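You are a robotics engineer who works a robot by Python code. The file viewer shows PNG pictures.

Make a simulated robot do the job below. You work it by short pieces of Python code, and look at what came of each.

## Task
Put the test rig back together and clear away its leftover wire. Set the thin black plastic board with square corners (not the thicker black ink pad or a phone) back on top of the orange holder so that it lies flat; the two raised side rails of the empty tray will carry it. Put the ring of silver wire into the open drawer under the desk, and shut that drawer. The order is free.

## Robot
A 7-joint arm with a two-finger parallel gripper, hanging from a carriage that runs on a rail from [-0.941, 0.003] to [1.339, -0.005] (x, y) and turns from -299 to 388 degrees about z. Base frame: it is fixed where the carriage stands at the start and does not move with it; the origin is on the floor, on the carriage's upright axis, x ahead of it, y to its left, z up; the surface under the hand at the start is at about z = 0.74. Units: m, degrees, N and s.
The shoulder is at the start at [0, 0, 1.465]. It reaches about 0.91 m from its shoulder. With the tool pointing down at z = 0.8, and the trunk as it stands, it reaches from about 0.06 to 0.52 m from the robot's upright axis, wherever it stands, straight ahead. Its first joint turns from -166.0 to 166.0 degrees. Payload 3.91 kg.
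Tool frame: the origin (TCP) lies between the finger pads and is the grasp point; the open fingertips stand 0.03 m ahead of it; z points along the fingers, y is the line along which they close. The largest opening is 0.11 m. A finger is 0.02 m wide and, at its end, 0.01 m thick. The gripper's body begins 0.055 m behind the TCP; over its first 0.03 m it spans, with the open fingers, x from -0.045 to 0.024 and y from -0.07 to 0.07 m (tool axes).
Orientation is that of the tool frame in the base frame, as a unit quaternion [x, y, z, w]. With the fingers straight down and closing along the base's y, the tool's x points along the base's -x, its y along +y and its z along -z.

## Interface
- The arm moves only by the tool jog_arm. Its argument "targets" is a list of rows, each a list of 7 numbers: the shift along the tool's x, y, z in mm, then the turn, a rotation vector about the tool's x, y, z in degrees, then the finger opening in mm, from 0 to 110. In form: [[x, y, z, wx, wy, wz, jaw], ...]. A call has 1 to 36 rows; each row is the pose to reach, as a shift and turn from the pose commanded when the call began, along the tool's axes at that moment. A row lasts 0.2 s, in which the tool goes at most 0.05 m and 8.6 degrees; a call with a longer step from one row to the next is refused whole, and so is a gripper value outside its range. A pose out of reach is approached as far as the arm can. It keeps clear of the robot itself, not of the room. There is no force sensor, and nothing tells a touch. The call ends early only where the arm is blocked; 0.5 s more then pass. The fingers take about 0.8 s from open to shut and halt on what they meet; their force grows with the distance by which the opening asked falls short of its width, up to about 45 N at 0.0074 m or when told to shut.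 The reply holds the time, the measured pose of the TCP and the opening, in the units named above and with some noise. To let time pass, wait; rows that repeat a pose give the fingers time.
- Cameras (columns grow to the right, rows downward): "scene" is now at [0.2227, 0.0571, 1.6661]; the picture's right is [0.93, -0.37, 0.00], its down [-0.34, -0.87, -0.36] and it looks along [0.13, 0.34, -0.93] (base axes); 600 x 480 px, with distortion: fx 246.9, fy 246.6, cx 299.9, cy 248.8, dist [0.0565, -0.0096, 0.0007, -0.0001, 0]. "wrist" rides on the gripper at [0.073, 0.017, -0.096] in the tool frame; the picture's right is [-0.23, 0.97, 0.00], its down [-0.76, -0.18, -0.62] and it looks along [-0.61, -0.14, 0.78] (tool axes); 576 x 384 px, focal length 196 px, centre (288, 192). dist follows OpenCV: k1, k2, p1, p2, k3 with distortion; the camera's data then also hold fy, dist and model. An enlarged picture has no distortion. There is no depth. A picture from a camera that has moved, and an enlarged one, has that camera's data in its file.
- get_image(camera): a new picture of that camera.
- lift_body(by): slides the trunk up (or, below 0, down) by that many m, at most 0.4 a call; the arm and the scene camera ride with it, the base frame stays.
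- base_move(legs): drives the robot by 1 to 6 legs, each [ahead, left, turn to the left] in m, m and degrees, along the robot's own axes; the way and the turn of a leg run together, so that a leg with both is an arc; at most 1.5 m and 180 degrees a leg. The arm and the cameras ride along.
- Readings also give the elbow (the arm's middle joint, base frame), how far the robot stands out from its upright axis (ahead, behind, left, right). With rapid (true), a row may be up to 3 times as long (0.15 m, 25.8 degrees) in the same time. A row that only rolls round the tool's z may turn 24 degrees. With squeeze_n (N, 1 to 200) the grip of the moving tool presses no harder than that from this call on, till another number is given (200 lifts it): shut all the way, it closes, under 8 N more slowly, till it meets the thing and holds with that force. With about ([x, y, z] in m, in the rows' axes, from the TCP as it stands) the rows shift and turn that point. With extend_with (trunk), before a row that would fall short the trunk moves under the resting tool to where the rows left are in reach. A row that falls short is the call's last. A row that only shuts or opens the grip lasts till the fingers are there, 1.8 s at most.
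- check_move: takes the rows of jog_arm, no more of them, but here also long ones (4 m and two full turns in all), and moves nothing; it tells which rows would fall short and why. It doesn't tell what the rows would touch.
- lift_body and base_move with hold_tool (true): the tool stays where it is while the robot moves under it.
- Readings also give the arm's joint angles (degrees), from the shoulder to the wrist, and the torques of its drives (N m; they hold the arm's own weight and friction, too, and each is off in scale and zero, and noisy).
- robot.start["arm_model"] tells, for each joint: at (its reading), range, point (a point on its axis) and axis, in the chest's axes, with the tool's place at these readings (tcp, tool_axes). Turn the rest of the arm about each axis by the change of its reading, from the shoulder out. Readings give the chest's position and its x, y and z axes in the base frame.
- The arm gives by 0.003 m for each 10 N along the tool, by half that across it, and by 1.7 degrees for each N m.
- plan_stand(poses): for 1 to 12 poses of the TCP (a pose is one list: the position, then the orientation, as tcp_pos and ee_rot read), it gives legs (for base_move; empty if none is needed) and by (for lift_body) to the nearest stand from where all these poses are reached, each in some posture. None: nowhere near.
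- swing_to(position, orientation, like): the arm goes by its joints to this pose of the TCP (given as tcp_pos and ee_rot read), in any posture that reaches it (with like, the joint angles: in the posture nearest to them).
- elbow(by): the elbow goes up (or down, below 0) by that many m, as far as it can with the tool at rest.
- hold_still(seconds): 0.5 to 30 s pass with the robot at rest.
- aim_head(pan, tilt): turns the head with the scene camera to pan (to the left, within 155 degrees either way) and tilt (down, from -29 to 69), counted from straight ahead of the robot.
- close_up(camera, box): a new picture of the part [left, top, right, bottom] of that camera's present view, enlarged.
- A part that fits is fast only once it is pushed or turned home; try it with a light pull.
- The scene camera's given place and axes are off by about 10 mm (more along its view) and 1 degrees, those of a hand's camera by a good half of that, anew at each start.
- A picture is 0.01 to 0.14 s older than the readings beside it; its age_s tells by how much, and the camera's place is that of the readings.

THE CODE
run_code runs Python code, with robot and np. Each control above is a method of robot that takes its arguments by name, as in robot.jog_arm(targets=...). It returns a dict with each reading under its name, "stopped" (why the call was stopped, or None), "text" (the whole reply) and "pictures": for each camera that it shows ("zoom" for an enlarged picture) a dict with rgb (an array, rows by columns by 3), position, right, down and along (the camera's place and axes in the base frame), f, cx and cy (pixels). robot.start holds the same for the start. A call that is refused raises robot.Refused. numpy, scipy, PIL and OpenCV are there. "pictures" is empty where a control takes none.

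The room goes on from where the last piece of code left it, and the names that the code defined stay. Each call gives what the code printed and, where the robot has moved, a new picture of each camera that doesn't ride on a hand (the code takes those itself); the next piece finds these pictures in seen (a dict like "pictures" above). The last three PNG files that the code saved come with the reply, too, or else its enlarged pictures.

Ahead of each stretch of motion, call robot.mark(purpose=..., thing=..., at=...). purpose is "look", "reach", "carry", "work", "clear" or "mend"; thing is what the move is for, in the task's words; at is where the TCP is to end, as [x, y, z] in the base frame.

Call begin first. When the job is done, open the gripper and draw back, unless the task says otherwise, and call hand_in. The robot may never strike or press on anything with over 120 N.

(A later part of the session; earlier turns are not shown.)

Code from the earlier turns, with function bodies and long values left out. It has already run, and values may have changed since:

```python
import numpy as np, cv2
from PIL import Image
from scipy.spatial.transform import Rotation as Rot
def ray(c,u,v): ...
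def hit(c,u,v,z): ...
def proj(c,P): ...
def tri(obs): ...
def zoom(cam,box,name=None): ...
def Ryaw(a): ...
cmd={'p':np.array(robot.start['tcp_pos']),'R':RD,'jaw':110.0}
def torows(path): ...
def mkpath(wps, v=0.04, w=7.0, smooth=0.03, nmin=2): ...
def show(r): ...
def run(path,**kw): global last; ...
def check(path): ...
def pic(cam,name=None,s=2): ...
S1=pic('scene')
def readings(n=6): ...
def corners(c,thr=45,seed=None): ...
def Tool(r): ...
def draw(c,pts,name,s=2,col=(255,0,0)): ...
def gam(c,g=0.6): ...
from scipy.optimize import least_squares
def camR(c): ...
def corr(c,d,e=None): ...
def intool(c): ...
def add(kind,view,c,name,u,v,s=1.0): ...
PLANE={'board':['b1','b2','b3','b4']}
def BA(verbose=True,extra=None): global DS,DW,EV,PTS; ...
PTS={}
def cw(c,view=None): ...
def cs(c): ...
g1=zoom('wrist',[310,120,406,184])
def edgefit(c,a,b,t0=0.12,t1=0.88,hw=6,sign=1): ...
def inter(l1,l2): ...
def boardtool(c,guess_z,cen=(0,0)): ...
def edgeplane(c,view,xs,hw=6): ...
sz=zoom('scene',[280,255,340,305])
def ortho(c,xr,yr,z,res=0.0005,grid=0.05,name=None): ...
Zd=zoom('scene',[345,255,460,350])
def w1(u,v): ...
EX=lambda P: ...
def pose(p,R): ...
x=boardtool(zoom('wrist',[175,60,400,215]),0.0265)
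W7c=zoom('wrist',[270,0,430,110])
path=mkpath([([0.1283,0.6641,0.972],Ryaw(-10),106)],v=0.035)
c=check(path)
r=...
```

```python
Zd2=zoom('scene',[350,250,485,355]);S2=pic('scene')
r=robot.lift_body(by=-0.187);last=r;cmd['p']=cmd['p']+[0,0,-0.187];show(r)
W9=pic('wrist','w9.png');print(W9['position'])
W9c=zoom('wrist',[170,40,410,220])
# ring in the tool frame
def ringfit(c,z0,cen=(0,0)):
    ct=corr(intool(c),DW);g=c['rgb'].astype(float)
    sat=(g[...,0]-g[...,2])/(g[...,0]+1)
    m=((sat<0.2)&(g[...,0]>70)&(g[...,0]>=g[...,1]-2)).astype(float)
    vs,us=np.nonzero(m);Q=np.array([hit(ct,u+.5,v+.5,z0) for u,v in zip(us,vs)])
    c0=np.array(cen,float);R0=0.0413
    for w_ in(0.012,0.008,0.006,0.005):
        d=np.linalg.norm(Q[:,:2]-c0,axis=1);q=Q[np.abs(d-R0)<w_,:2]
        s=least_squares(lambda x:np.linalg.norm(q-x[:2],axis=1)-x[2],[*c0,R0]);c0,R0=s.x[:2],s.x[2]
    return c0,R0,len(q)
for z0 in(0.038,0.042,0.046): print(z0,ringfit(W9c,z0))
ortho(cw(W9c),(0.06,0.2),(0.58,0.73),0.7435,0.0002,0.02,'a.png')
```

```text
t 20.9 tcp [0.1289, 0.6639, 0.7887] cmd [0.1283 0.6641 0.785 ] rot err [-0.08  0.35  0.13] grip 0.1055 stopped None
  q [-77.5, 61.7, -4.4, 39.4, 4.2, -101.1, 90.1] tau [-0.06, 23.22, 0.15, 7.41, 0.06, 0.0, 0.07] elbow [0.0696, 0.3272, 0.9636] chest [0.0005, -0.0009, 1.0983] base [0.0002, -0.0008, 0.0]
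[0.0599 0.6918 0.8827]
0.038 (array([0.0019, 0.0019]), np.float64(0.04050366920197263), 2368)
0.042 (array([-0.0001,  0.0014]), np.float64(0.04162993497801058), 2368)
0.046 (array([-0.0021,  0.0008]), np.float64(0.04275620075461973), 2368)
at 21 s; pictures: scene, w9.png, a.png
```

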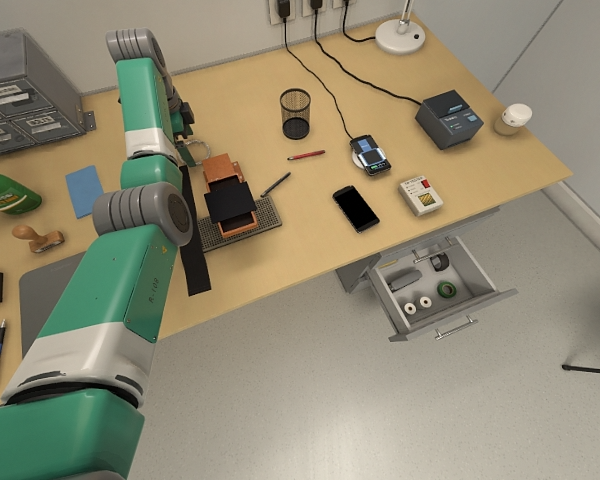

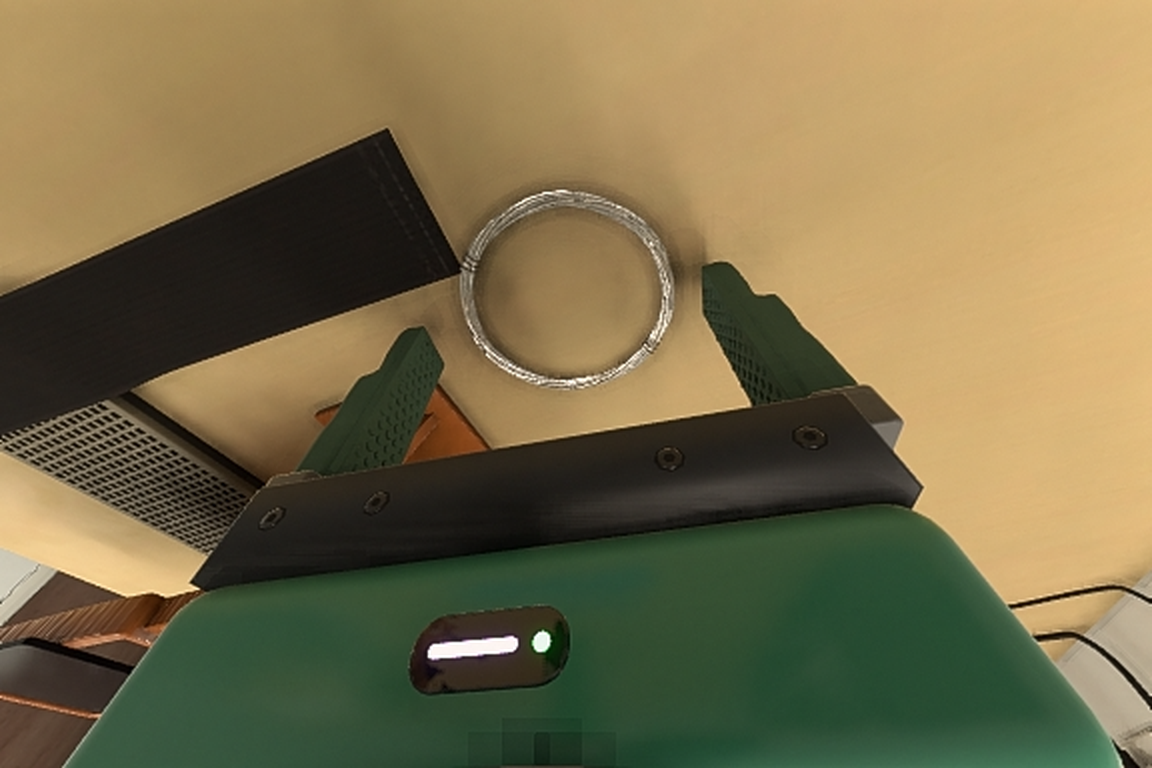

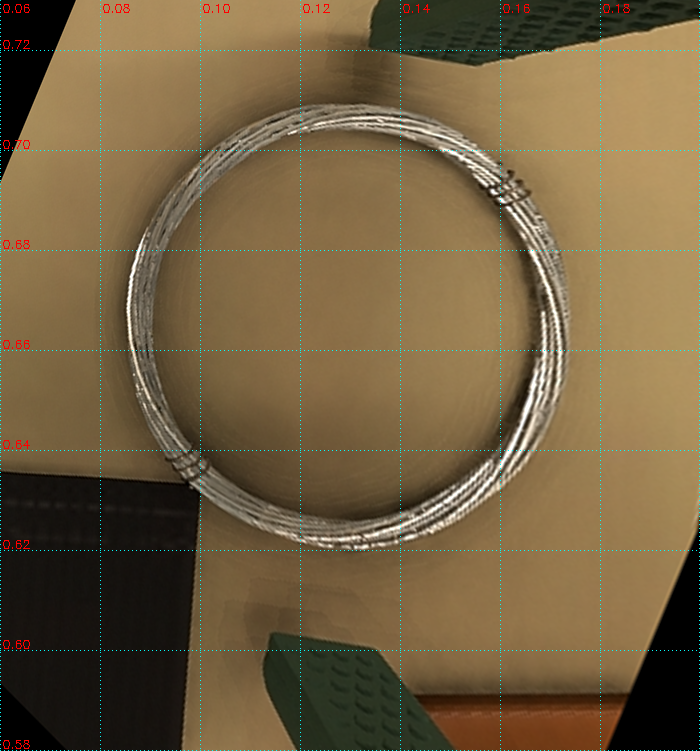

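```python
Zd3=zoom('scene',[365,230,525,355])
p1=cmd['p']+cmd['R'].apply([-0.0008,0.0012,0.0])+[0,0,-0.0158]
path=mkpath([(p1,cmd['R'],100)],v=0.008)
c=check(path)
r=run(path)
Wa=zoom('wrist',[170,40,410,220]);print(Wa['position'])
for z0 in(0.026,0.028,0.030): print(z0,ringfit(Wa,z0))
if r['joint torques'][3]>5.5 and Wa['position'][2]<0.8678:
    r=run([(cmd['p'],cmd['R'],0)],squeeze_n=15)
Wb=zoom('wrist',[170,60,410,220]);Image.fromarray(gam(Wb,0.8)['rgb']).resize((1152,768),Image.LANCZOS).save('a.png')
for z0 in(0.026,0.028,0.030): print(z0,ringfit(Wb,z0))
```

```text
every row is in reach
t 22.1 tcp [0.1304, 0.666, 0.7692] cmd [0.1293 0.6651 0.7692] rot err [-0.08  0.35 -0.21] grip 0.1024 stopped None
  q [-77.6, 62.1, -4.3, 35.7, 4.1, -97.9, 90.4] tau [-1.07, 23.78, 0.32, 8.12, 0.21, -0.02, -0.02] elbow [0.0654, 0.3239, 0.9662] chest [0.0005, -0.0011, 1.0984] base [0.0002, -0.0008, 0.0]
[0.0619 0.6931 0.8663]
0.026 (array([ 0.0001, -0.0003]), np.float64(0.04189087100238148), 2497)
0.028 (array([-0.001 , -0.0007]), np.float64(0.042526297496142354), 2497)
0.03 (array([-0.0021, -0.001 ]), np.float64(0.04316172399033361), 2497)
t 23.5 tcp [0.1302, 0.6658, 0.7691] cmd [0.1293 0.6651 0.7692] rot err [0.01 0.11 0.02] grip 0.0869 stopped None
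  q [-77.5, 61.8, -4.4, 36.3, 4.1, -98.1, 90.2] tau [-0.25, 24.76, 0.55, 7.06, 0.07, -0.1, 0.08] elbow [0.0703, 0.3238, 0.9626] chest [0.0004, -0.001, 1.0984] base [0.0002, -0.0008, 0.0]
0.026 (array([-0.0003, -0.    ]), np.float64(0.04190239475969981), 3285)
0.028 (array([-0.0014, -0.0004]), np.float64(0.042537996053295835), 3285)
0.03 (array([-0.0025, -0.0007]), np.float64(0.04317359734689109), 3285)
at 24 s; pictures: scene, a.png
```

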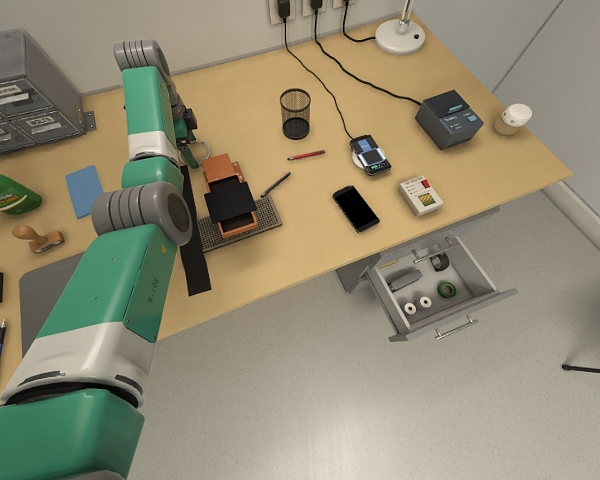

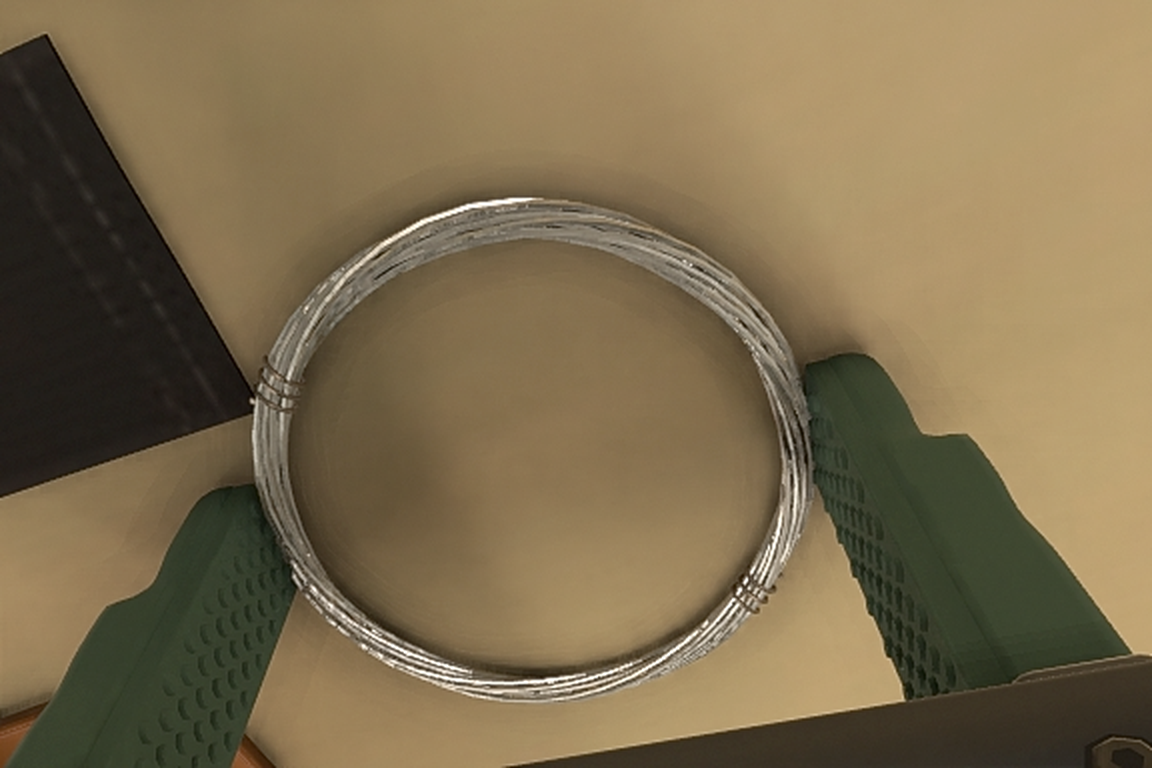

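```python
robot.mark(purpose='carry',thing='ring of silver wire',at=[0.752,0.083,0.35])
r=robot.lift_body(by=0.23);last=r;cmd['p']=cmd['p']+[0,0,0.23];show(r)
Wb=zoom('wrist',[170,60,410,220]);Image.fromarray(gam(Wb,0.8)['rgb']).resize((1152,768),Image.LANCZOS).save('a.png')
print(ringfit(Wb,0.026))
print('pen holder top',tri([(cs(S1),297.5,185),(cs(pic('scene')),*proj(cs(pic('scene')),hit(cs(S1),297.5,185,0.84)))]))
```

```text
t 26.9 tcp [0.1289, 0.6656, 0.9992] cmd [0.1293 0.6651 0.9992] rot err [0.01 0.11 0.02] grip 0.0869 stopped None
  q [-77.5, 61.8, -4.4, 36.7, 4.2, -98.5, 90.2] tau [-0.51, 24.74, 0.72, 8.58, 0.0, -0.23, 0.02] elbow [0.0682, 0.324, 1.1888] chest [-0.0001, 0.0006, 1.3256] base [0.0002, -0.0008, 0.0]
(array([-0.0003,  0.    ]), np.float64(0.04190700763744416), 4499)
pen holder top (array([0.4315, 0.6356, 0.84  ]), [array([0., 0.]), array([0., 0.])])
at 27 s; pictures: scene, a.png
```

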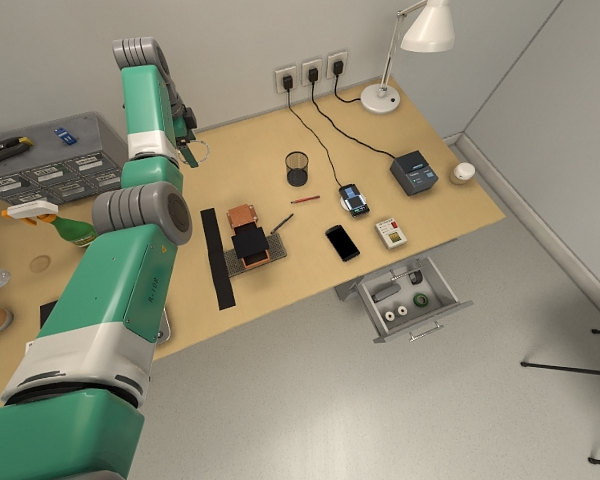

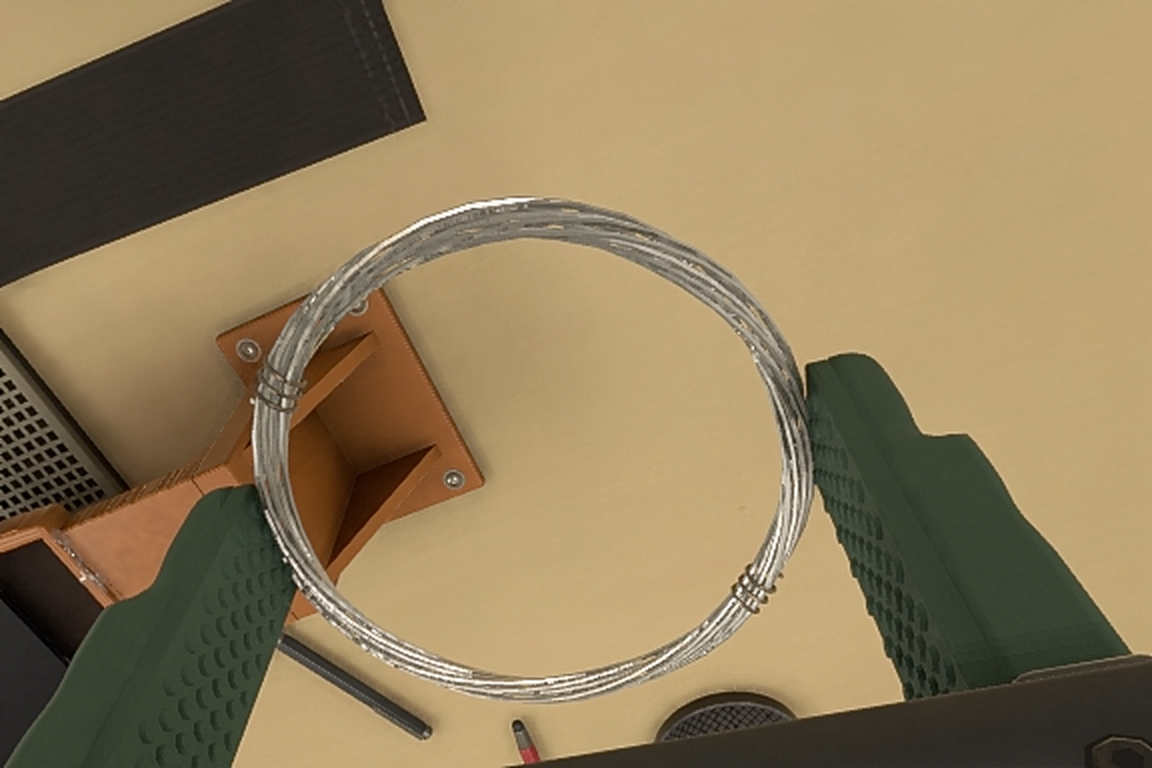

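```python
S4=pic('scene')
P,e=tri([(cs(S1),386,94),(cs(S4),403,45)]);print('lamp rim left',P,e)
if P[0]>0.72:
    r=robot.base_move(legs=[[0.44,0,0]]);last=r;print(r['text'])
    cmd['p']=cmd['p']+[r['robot x, y, heading'][0]-0.0002,r['robot x, y, heading'][1]+0.0008,0]
    cmd['R']=Rot.from_euler('z',r['robot x, y, heading'][2],degrees=True)*cmd['R'];show(r)
    S5=pic('scene')
    u,v=proj(cs(S5),[0.745,0.07,0.39]);print(u,v)
    Zd5=zoom('scene',[int(u-70),int(v-56),int(u+70),int(v+56)]);Image.fromarray(gam(Zd5,0.8)['rgb']).resize((1200,958),Image.LANCZOS).save('a.png')
    print(ringfit(zoom('wrist',[170,60,410,220]),0.026))
```

```text
lamp rim left [0.7789 0.6921 1.0765] [array([0.3, 0.1]), array([-0.4, -0.1])]
time_s: 29.6
tcp_pos: [0.5697, 0.6615, 1.0001]
ee_rot: [0.09, 0.996, 0.0, -0.002]
grip_width: 0.0869
joint angles: [-77.5, 61.9, -4.4, 36.8, 4.2, -98.5, 90.2]
joint torques: [-0.55, 23.99, 0.22, 8.55, 0.03, -0.07, 0.12]
elbow: [0.5096, 0.3204, 1.1895]
trunk travel left (down, up): [-0.247, 0.333]
robot x, y, heading: [0.4362, 0.0007, -0.2]
stands out: [0.314, 0.094, 0.724, 0.094]
chest position: [0.4355, -0.002, 1.3252]
chest axes: [[1.0, -0.0069, -0.0001], [0.0069, 1.0, 0.0], [0.0001, 0.0, 1.0]]
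head pan, tilt: [68.3, 68.8]
t 29.6 tcp [0.5697, 0.6615, 1.0001] cmd [0.5653 0.6666 0.9992] rot err [ 0.02  0.23 -0.13] grip 0.0869 stopped None
  q [-77.5, 61.9, -4.4, 36.8, 4.2, -98.5, 90.2] tau [-0.55, 23.99, 0.22, 8.55, 0.03, -0.07, 0.12] elbow [0.5096, 0.3204, 1.1895] chest [0.4355, -0.002, 1.3252] base [0.4362, 0.0007, -0.2]
320.7838381180941 337.3393648059964
(array([-0.0006, -0.0001]), np.float64(0.04222234156685272), 4521)
at 30 s; pictures: scene, a.png
```

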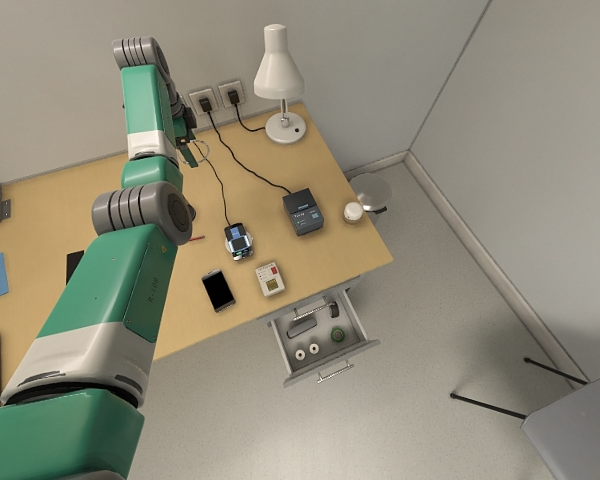

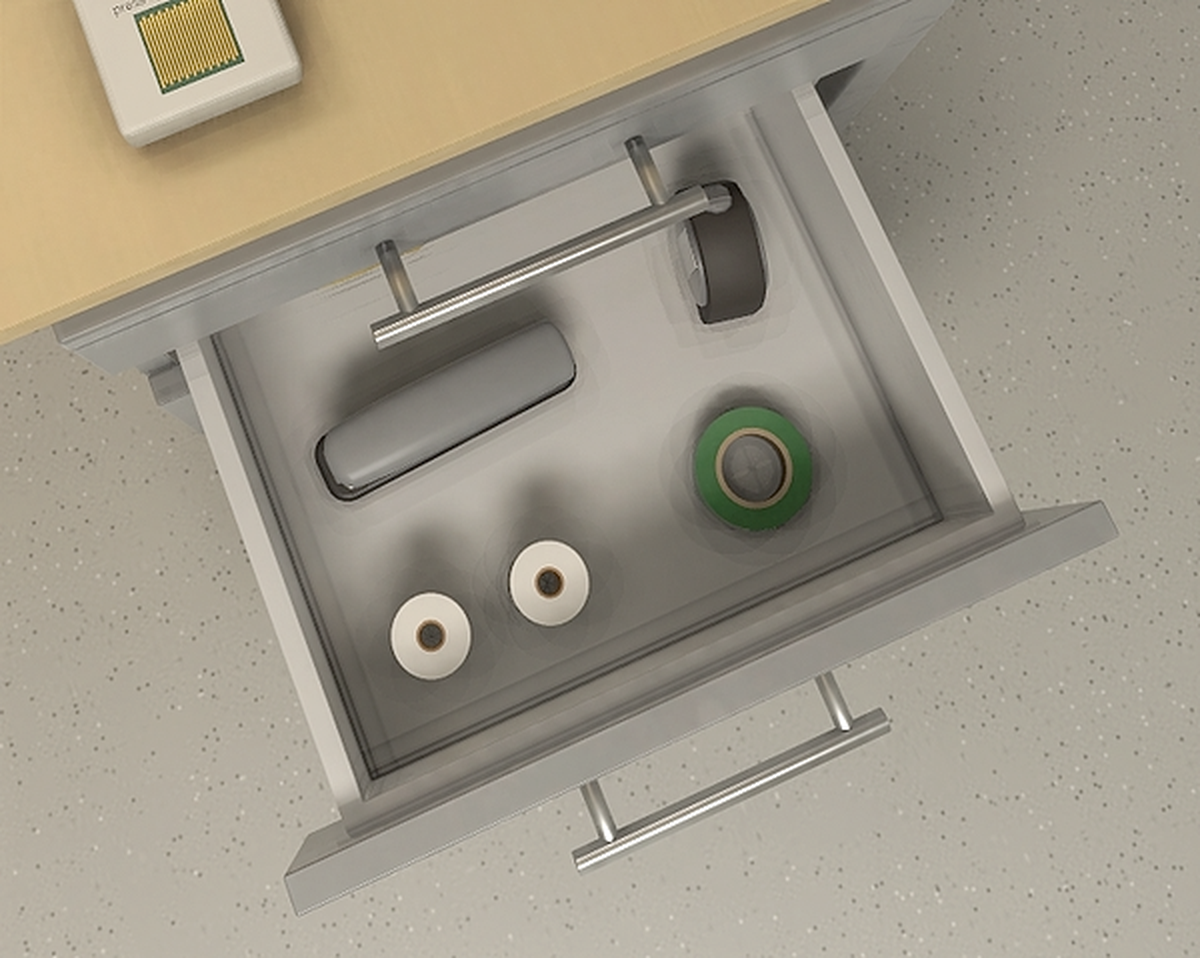

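```python
for n,p_ in dict(spool1=(430,635),spool2=(548,582),green=(754,468),front_tl_out=(298,915),front_tl_in=(285,877),wall_l_in=(364,799)).items(): add('s','S5',Zd5,n,p_[0]/2,p_[1]/2,1.2)
for n,a,b in [('front_tr_out',(1117,537),(1118,535)),('front_tr_in',(1097,504),(1102,501)),('wall_r_in',(973,521),(994,513)),('floor_r',(865,554),(942,520)),
  ('hl',(562,867),(577,861)),('hr',(857,733),(886,718)),('uhl',(398,327),(376,337)),('uhr',(711,198),(707,198)),('uroot',(397,243),(385,246)),('hpl',(590,843),(610,838)),('hpr',(815,738),(845,725)),('upl',(430,301),(411,310)),('upr',(665,200),(660,202)),('ufront_tl',(148,297),(62,341))]:
    add('s','S0',Zd,n,a[0]/2,a[1]/2,1.2);add('s','S5',Zd5,n,b[0]/2,b[1]/2,1.2)
PLANE['ft']=['front_tl_out','front_tl_in','front_tr_out','front_tr_in'];PLANE['h']=['hl','hr'];PLANE['uh']=['uhl','uhr']
s=BA(extra=EX);print(EV['S5'][:3],np.degrees(EV['S5'][3:]))
c5=corr(Zd5,DS,EV['S5'])
ortho(gam(c5,0.8),(0.52,1.0),(-0.1,0.3),PTS['floor_r'][2],0.0005,0.05,'a.png')
ortho(gam(c5,0.8),(0.66,0.88),(0.0,0.2),PTS['floor_r'][2]+0.005,0.00025,0.02,'b.png')
Image.fromarray(gam(zoom('wrist',[170,60,410,220]),0.8)['rgb']).resize((1152,768),Image.LANCZOS).save('c.png')
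```

```text
cost 23.631927333851827 DW [ 0.0055  0.0047 -0.0089] [-0.0053  0.2125 -0.2092] DS [-0.0041 -0.0085 -0.0047] [ 0.4412 -0.4823  0.5934] fg [ 0.0002 -0.0003]
b1 [0.3078 0.2946 0.7436] [0.0006 0.0006 0.0005]
b2 [0.4013 0.26   0.7436] [0.0008 0.0007 0.0005]
b3 [0.374  0.1852 0.7436] [0.0008 0.0008 0.0005]
b4 [0.2801 0.2196 0.7436] [0.0006 0.0006 0.0005]
bolt1 [0.1426 0.5278 0.7515] [0.0009 0.0019 0.0036]
bolt2 [0.1428 0.575  0.7515] [0.001  0.0025 0.0036]
floor_r [ 0.9084 -0.0114  0.3151] [0.0048 0.0035 0.0084]
front_bl_in [ 0.5372 -0.0258  0.2831] [0.003  0.0034 0.0073]
front_tl_in [ 0.5387 -0.0248  0.4555] [0.0021 0.0024 0.0036]
front_tl_out [ 0.5386 -0.0407  0.4555] [0.0021 0.0025 0.0036]
front_tr_in [ 0.9527 -0.0246  0.4555] [0.004  0.003  0.0036]
front_tr_out [ 0.9524 -0.041   0.4555] [0.004  0.003  0.0036]
green [0.8248 0.0504 0.3301] [0.0039 0.003  0.006 ]
hl [ 0.6623 -0.0794  0.3727] [0.0029 0.0031 0.0059]
hpl [ 0.681  -0.0758  0.3717] [0.0031 0.0032 0.0067]
hpr [ 0.8087 -0.0748  0.3707] [0.0039 0.0033 0.0072]
hr [ 0.8284 -0.0798  0.3727] [0.0038 0.0033 0.0059]
post_l [0.1536 0.5422 0.8286] [0.0016 0.0045 0.0066]
spool1 [0.635  0.0411 0.3698] [0.0027 0.0027 0.0049]
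spool2 [0.6998 0.0411 0.3698] [0.003  0.0027 0.0049]
sty [0.2585 0.4522 0.7444] [0.0009 0.0018 0.0053]
tie [0.1605 0.6905 0.7439] [0.0012 0.0023 0.0018]
tray_fl [0.1508 0.469  0.8354] [0.0006 0.0007 0.0012]
tray_fr [0.2196 0.4661 0.8354] [0.0009 0.001  0.0012]
tray_nl [0.1488 0.3331 0.8355] [0.0005 0.0007 0.0012]
tray_nr [0.2171 0.3328 0.8355] [0.0006 0.0006 0.0012]
ufront_tl [0.5386 0.2136 0.595 ] [0.0018 0.0018 0.0049]
uhl [0.6633 0.1703 0.5157] [0.0024 0.0019 0.005 ]
uhr [0.8309 0.1693 0.5157] [0.0032 0.0022 0.005 ]
upl [0.6826 0.1753 0.5175] [0.0025 0.002  0.0056]
upr [0.8099 0.1763 0.516 ] [0.0033 0.0022 0.0061]
uroot [0.6824 0.2064 0.5166] [0.0026 0.002  0.0058]
wall_l_in [ 0.5803 -0.0108  0.4275] [0.0024 0.0026 0.0046]
wall_r_in [ 0.9111 -0.0117  0.4228] [0.0044 0.003  0.0072]
[-0.      0.0002 -0.0001] [ 0.0317  0.0389 -0.0294]
at 30 s; pictures: a.png, b.png, c.png
```

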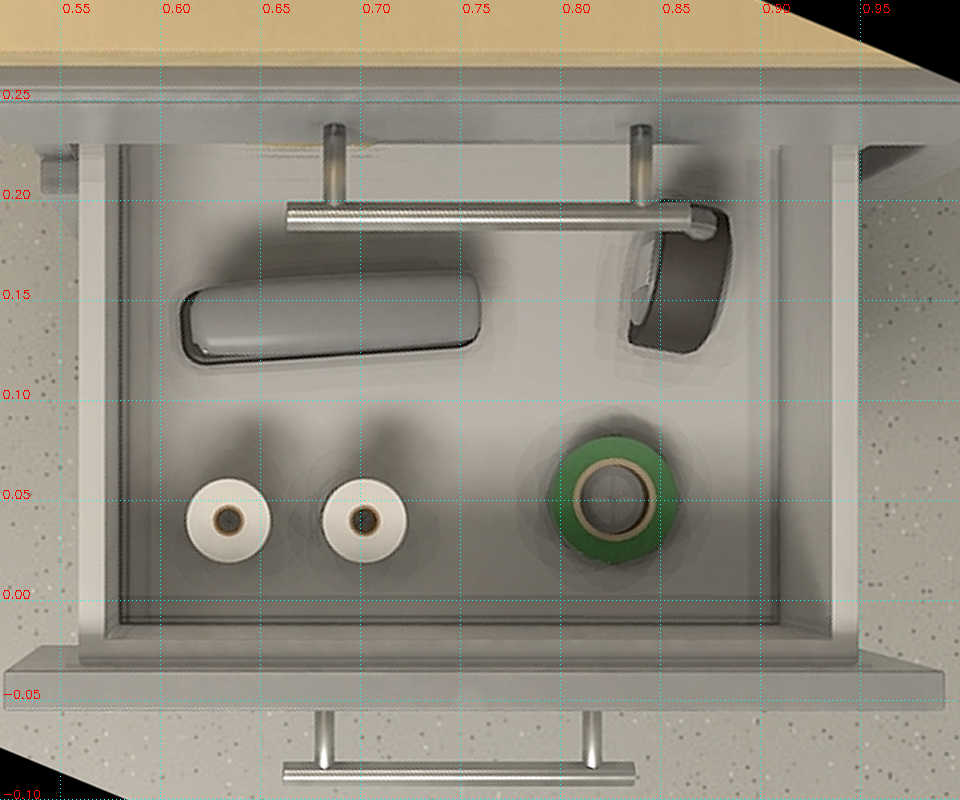

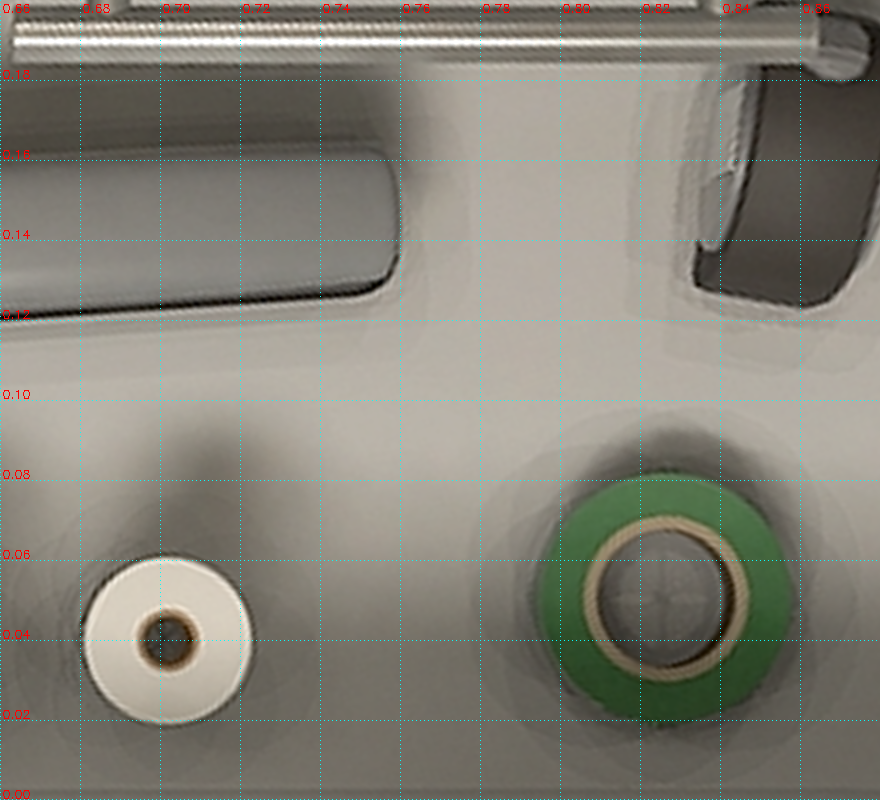

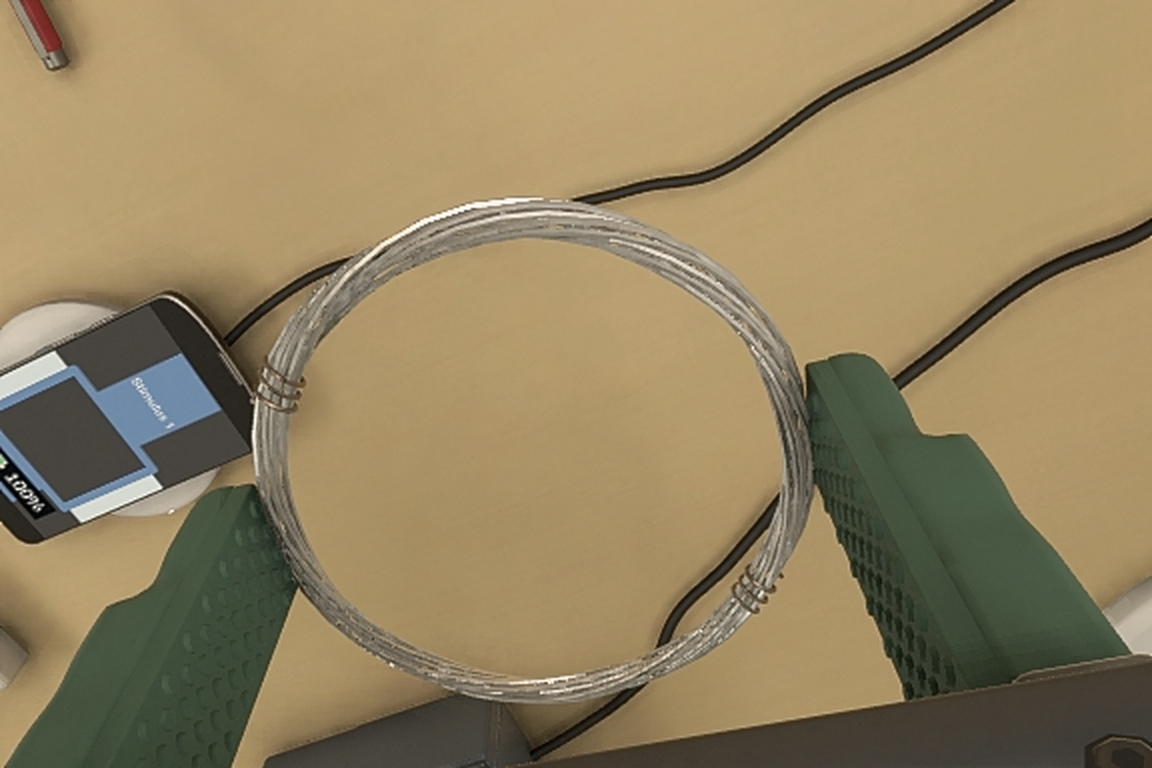

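```python
pT=np.array([0.3423,0.2396,0.770]);RT=Ryaw(-20.5)
for nm,(u,v),zs_ in [('cam a',(203,274),(0.10,0.125)),('cam b',(152,388),(0.10,0.125)),('cam c',(316,458),(0.09,0.11)),('cam d',(280,290),(0.11,0.13)),('box a',(980,560),(0.11,0.14)),('box b',(965,608),(0.09,0.11)),('body a',(878,790),(0.07,0.09)),('body b',(700,820),(0.065,0.085)),('rail',(855,838),(0.055,)),('j6 a',(1075,240),(0.2,0.23)),('j6 b',(700,0),(0.2,0.23))]:
    print(nm,[RT.inv().apply(hit(cs(sz),u/2,v/2,0.77+zz)-pT) for zz in zs_])
Wn=pic('wrist');ct=corr(intool(Wn),DW)
for u,v in[(190,582),(923,487),(262,488),(845,393)]: print('rail end',hit(ct,u/2,v/2,-0.055),hit(ct,u/2,v/2,-0.045))
for u,v in[(683,352),(792,352),(376,180),(520,155),(1125,765)]:
    o,d=ray(corr(intool(g1),DW),u/2,v/2);print('finger',o+d*(0.01-o[0])/d[0])
Zg=zoom('scene',[110,80,230,176]);Image.fromarray(gam(Zg,0.8)['rgb']).resize((1200,958),Image.LANCZOS).save('a.png')
```

```text
cam a [array([ 0.0904,  0.0391, -0.1   ]), array([ 0.0892,  0.0315, -0.125 ])]
cam b [array([ 0.0995,  0.0186, -0.1   ]), array([ 0.0981,  0.0116, -0.125 ])]
cam c [array([ 0.0713,  0.0078, -0.09  ]), array([ 0.0708,  0.0025, -0.11  ])]
cam d [array([ 0.0765,  0.0327, -0.11  ]), array([ 0.0759,  0.0267, -0.13  ])]
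box a [array([-0.0419, -0.0186, -0.11  ]), array([-0.0383, -0.0257, -0.14  ])]
box b [array([-0.041 , -0.0223, -0.09  ]), array([-0.0387, -0.0268, -0.11  ])]
body a [array([-0.0258, -0.0497, -0.07  ]), array([-0.0239, -0.0535, -0.09  ])]
body b [array([ 0.0054, -0.0531, -0.065 ]), array([ 0.0065, -0.0568, -0.085 ])]
rail [array([-0.0226, -0.0553, -0.055 ])]
j6 a [array([-0.0495,  0.01  , -0.2   ]), array([-0.0452,  0.0007, -0.23  ])]
j6 b [array([ 0.0066,  0.0513, -0.2   ]), array([ 0.0085,  0.0403, -0.23  ])]
rail end [-0.0111 -0.1068 -0.055 ] [-0.0277 -0.1323 -0.045 ]
rail end [-0.0095  0.0781 -0.055 ] [-0.0258  0.0891 -0.045 ]
rail end [ 0.021  -0.0574 -0.055 ] [ 0.0107 -0.0731 -0.045 ]
rail end [ 0.0216  0.057  -0.055 ] [ 0.0115  0.0639 -0.045 ]
finger [0.01   0.0569 0.0033]
finger [0.01   0.0616 0.0012]
finger [0.01   0.0474 0.0305]
finger [0.01   0.0557 0.0298]
finger [ 0.01    0.0619 -0.0337]
at 30 s; pictures: a.png
```

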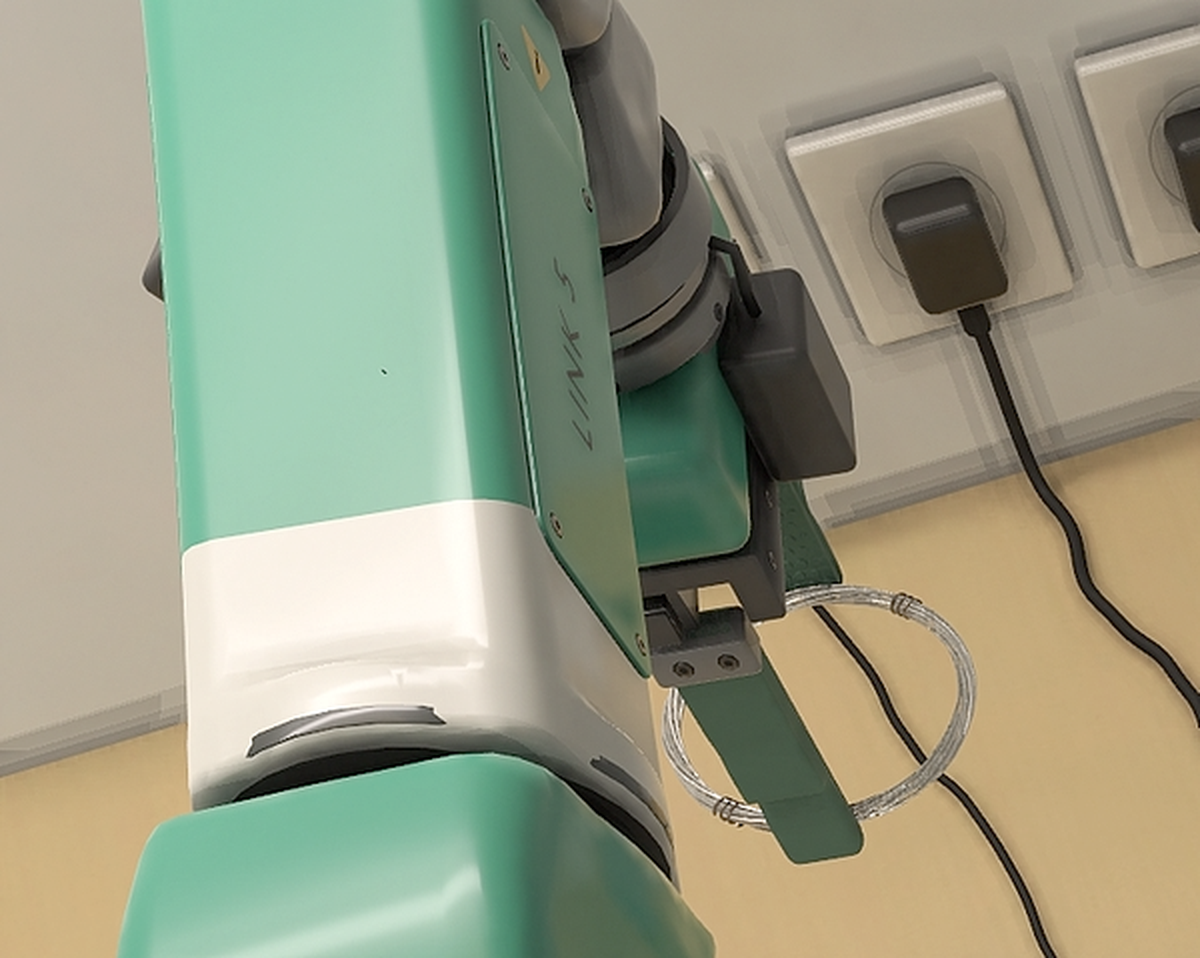

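```python
cmd['p']=np.array([0.5697,0.6620,0.9995]);cmd['R']=Ryaw(-10.35)
path=mkpath([([0.69,0.45,0.895],Ryaw(-14),0),([0.755,0.085,0.815],Ryaw(-20),0),([0.754,0.077,0.645],Ryaw(-20),0)],v=0.04,smooth=0.05)
for p_,R_,j in path: print(p_)
c=check(path)
if 'every row' in c['text']:
    r=run(path)
    Wc=pic('wrist','w.png');print(Wc['position'])
```

```text
[0.574  0.6544 0.9958]
[0.5869 0.6318 0.9846]
[0.6045 0.6007 0.9693]
[0.6221 0.5696 0.954 ]
[0.6398 0.5385 0.9386]
[0.6574 0.5074 0.9233]
[0.6744 0.4759 0.9084]
[0.6879 0.4424 0.8958]
[0.6975 0.4067 0.8856]
[0.7044 0.3694 0.8773]
[0.711  0.3319 0.8691]
[0.7177 0.2945 0.8609]
[0.7244 0.2571 0.8527]
[0.731  0.2196 0.8445]
[0.7377 0.1822 0.8363]
[0.7444 0.1448 0.8281]
[0.7502 0.1117 0.8161]
[0.7536 0.0909 0.7936]
[0.7547 0.0824 0.7605]
[0.7545 0.0806 0.7216]
[0.7542 0.0788 0.6828]
[0.7541 0.0774 0.6544]
[0.754 0.077 0.645]
every row is in reach
t 34.6 tcp [0.7567, 0.0771, 0.6445] cmd [0.754 0.077 0.645] rot err [-0.07  0.25  0.08] grip 0.0869 stopped None
  q [-31.1, -5.7, 14.9, 81.8, 1.6, -76.5, 35.5] tau [-0.36, 6.4, 0.75, 7.64, 0.1, -0.05, 0.09] elbow [0.4408, -0.01, 0.9668] chest [0.4369, -0.0015, 1.3248] base [0.4367, 0.0007, -0.2]
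[0.6933 0.1162 0.7404]
at 35 s; pictures: scene, w.png
```

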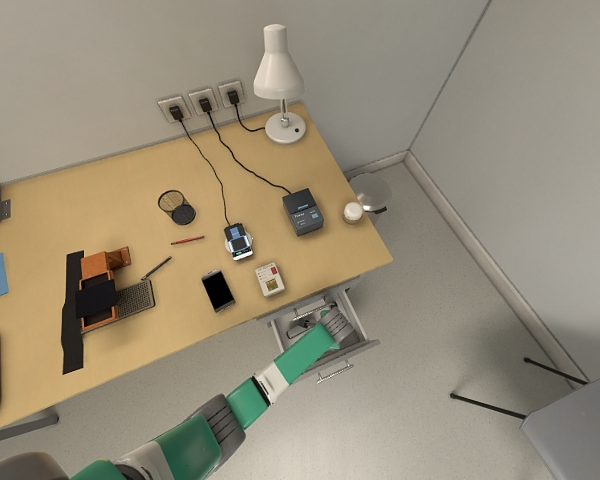

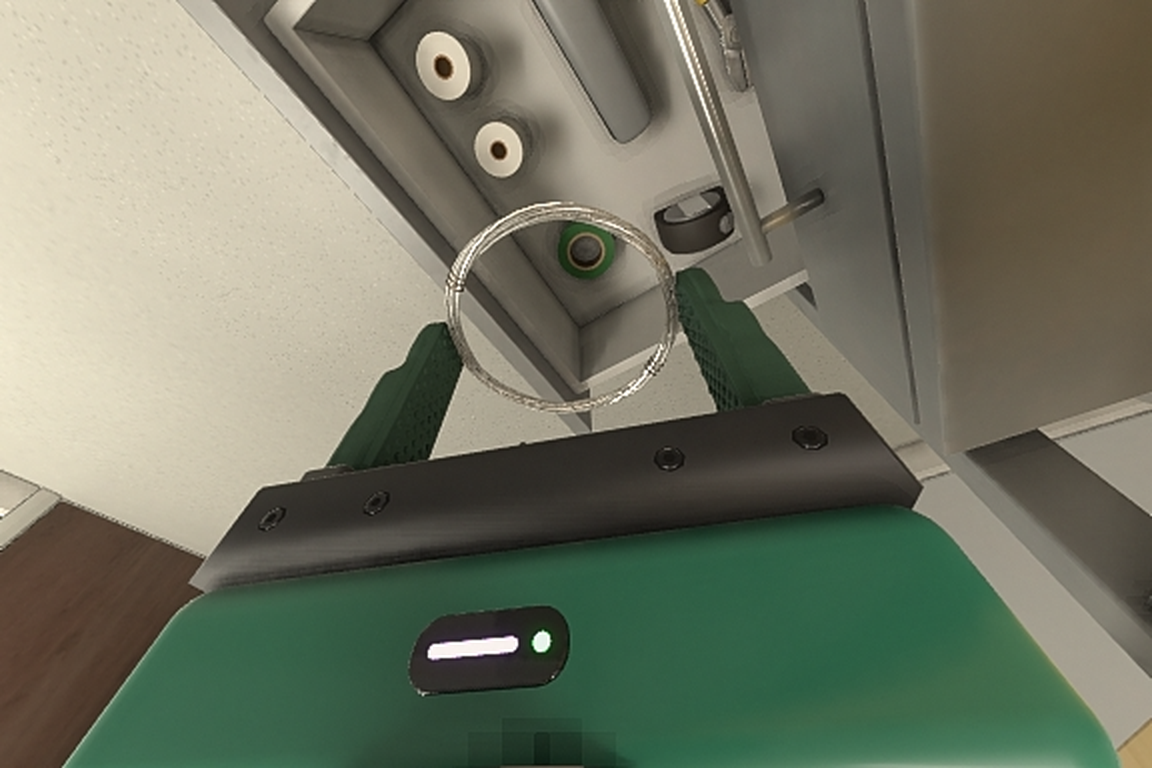

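```python
Wc1=zoom('wrist',[190,0,418,152]);Wc2=zoom('wrist',[240,100,432,228])
names=['spool1','spool2','green','floor_r','uhr','upr','wall_r_in','front_tr_in']
draw(gam(cw(Wc1),0.8),[PTS[n] for n in names],'a.png');draw(gam(cw(Wc2),0.8),[PTS[n] for n in names],'b.png')
```

```text
at 35 s; pictures: a.png, b.png
```

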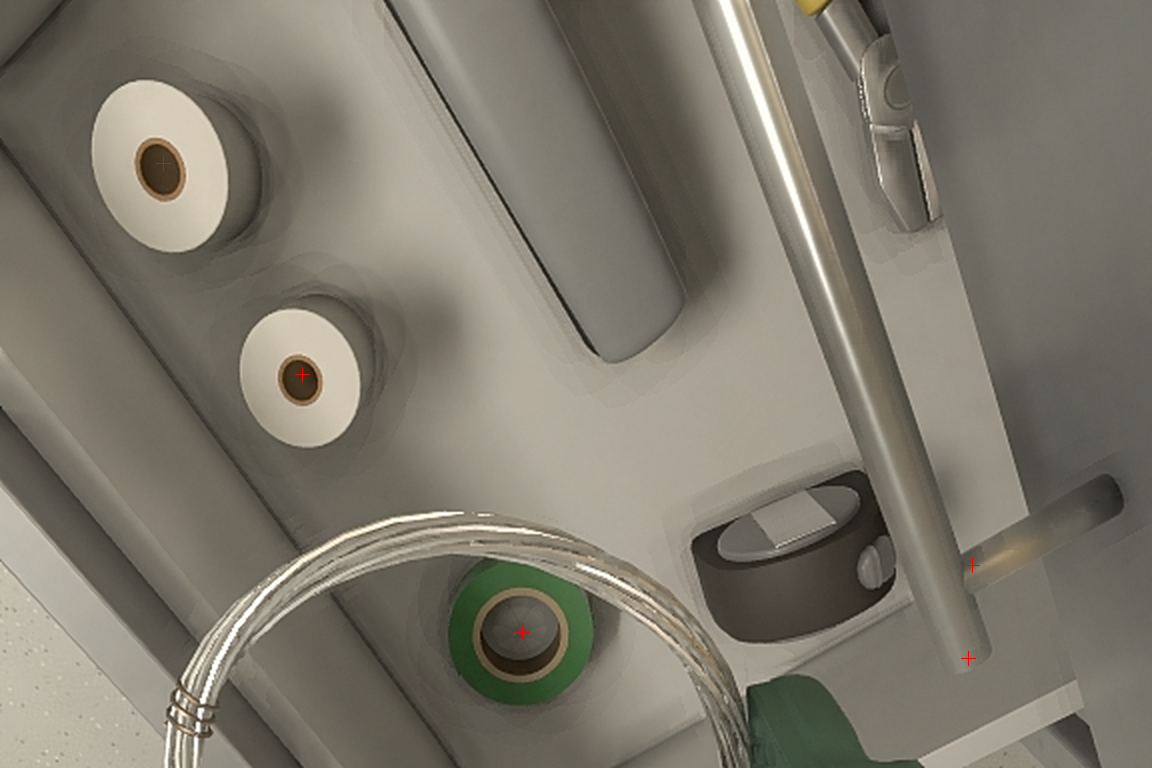

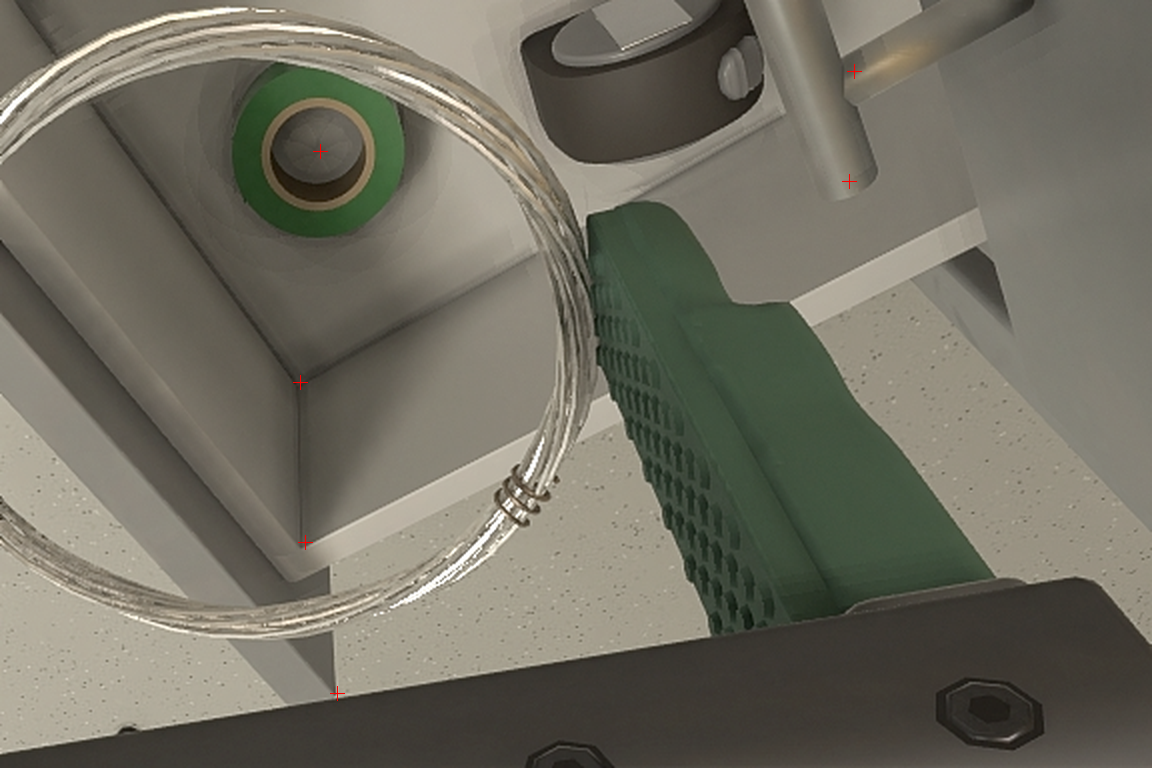

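```python
for n,p_ in dict(spool1=(160,169),spool2=(300,380),green=(521,635),uhr=(969,661)).items(): add('w','Wc',Wc1,n,p_[0]/2,p_[1]/2,1.0)
for n,p_ in dict(floor_r=(299,383),wall_r_in=(302,543),front_tr_in=(336,695)).items(): add('w','Wc',Wc2,n,p_[0]/2,p_[1]/2,1.2)
r=robot.lift_body(by=-0.225);last=r;cmd['p']=cmd['p']+[0,0,-0.225];show(r)
Wd=pic('wrist','w.png');print(Wd['position'])
Wd1=zoom('wrist',[120,40,480,280]);draw(gam(cw(Wd1),0.8),[PTS[n] for n in names],'a.png')
```

```text
t 37.9 tcp [0.7547, 0.0773, 0.4199] cmd [0.754 0.077 0.42 ] rot err [0.02 0.11 0.08] grip 0.0869 stopped None
  q [-35.3, -6.0, 18.4, 81.9, 2.0, -76.4, 36.1] tau [-0.56, 6.19, 0.67, 7.16, -0.05, 0.0, 0.0] elbow [0.4431, -0.0115, 0.7422] chest [0.4369, -0.0025, 1.1011] base [0.4367, 0.0007, -0.2]
[0.6922 0.1166 0.5154]
at 38 s; pictures: scene, w.png, a.png
```

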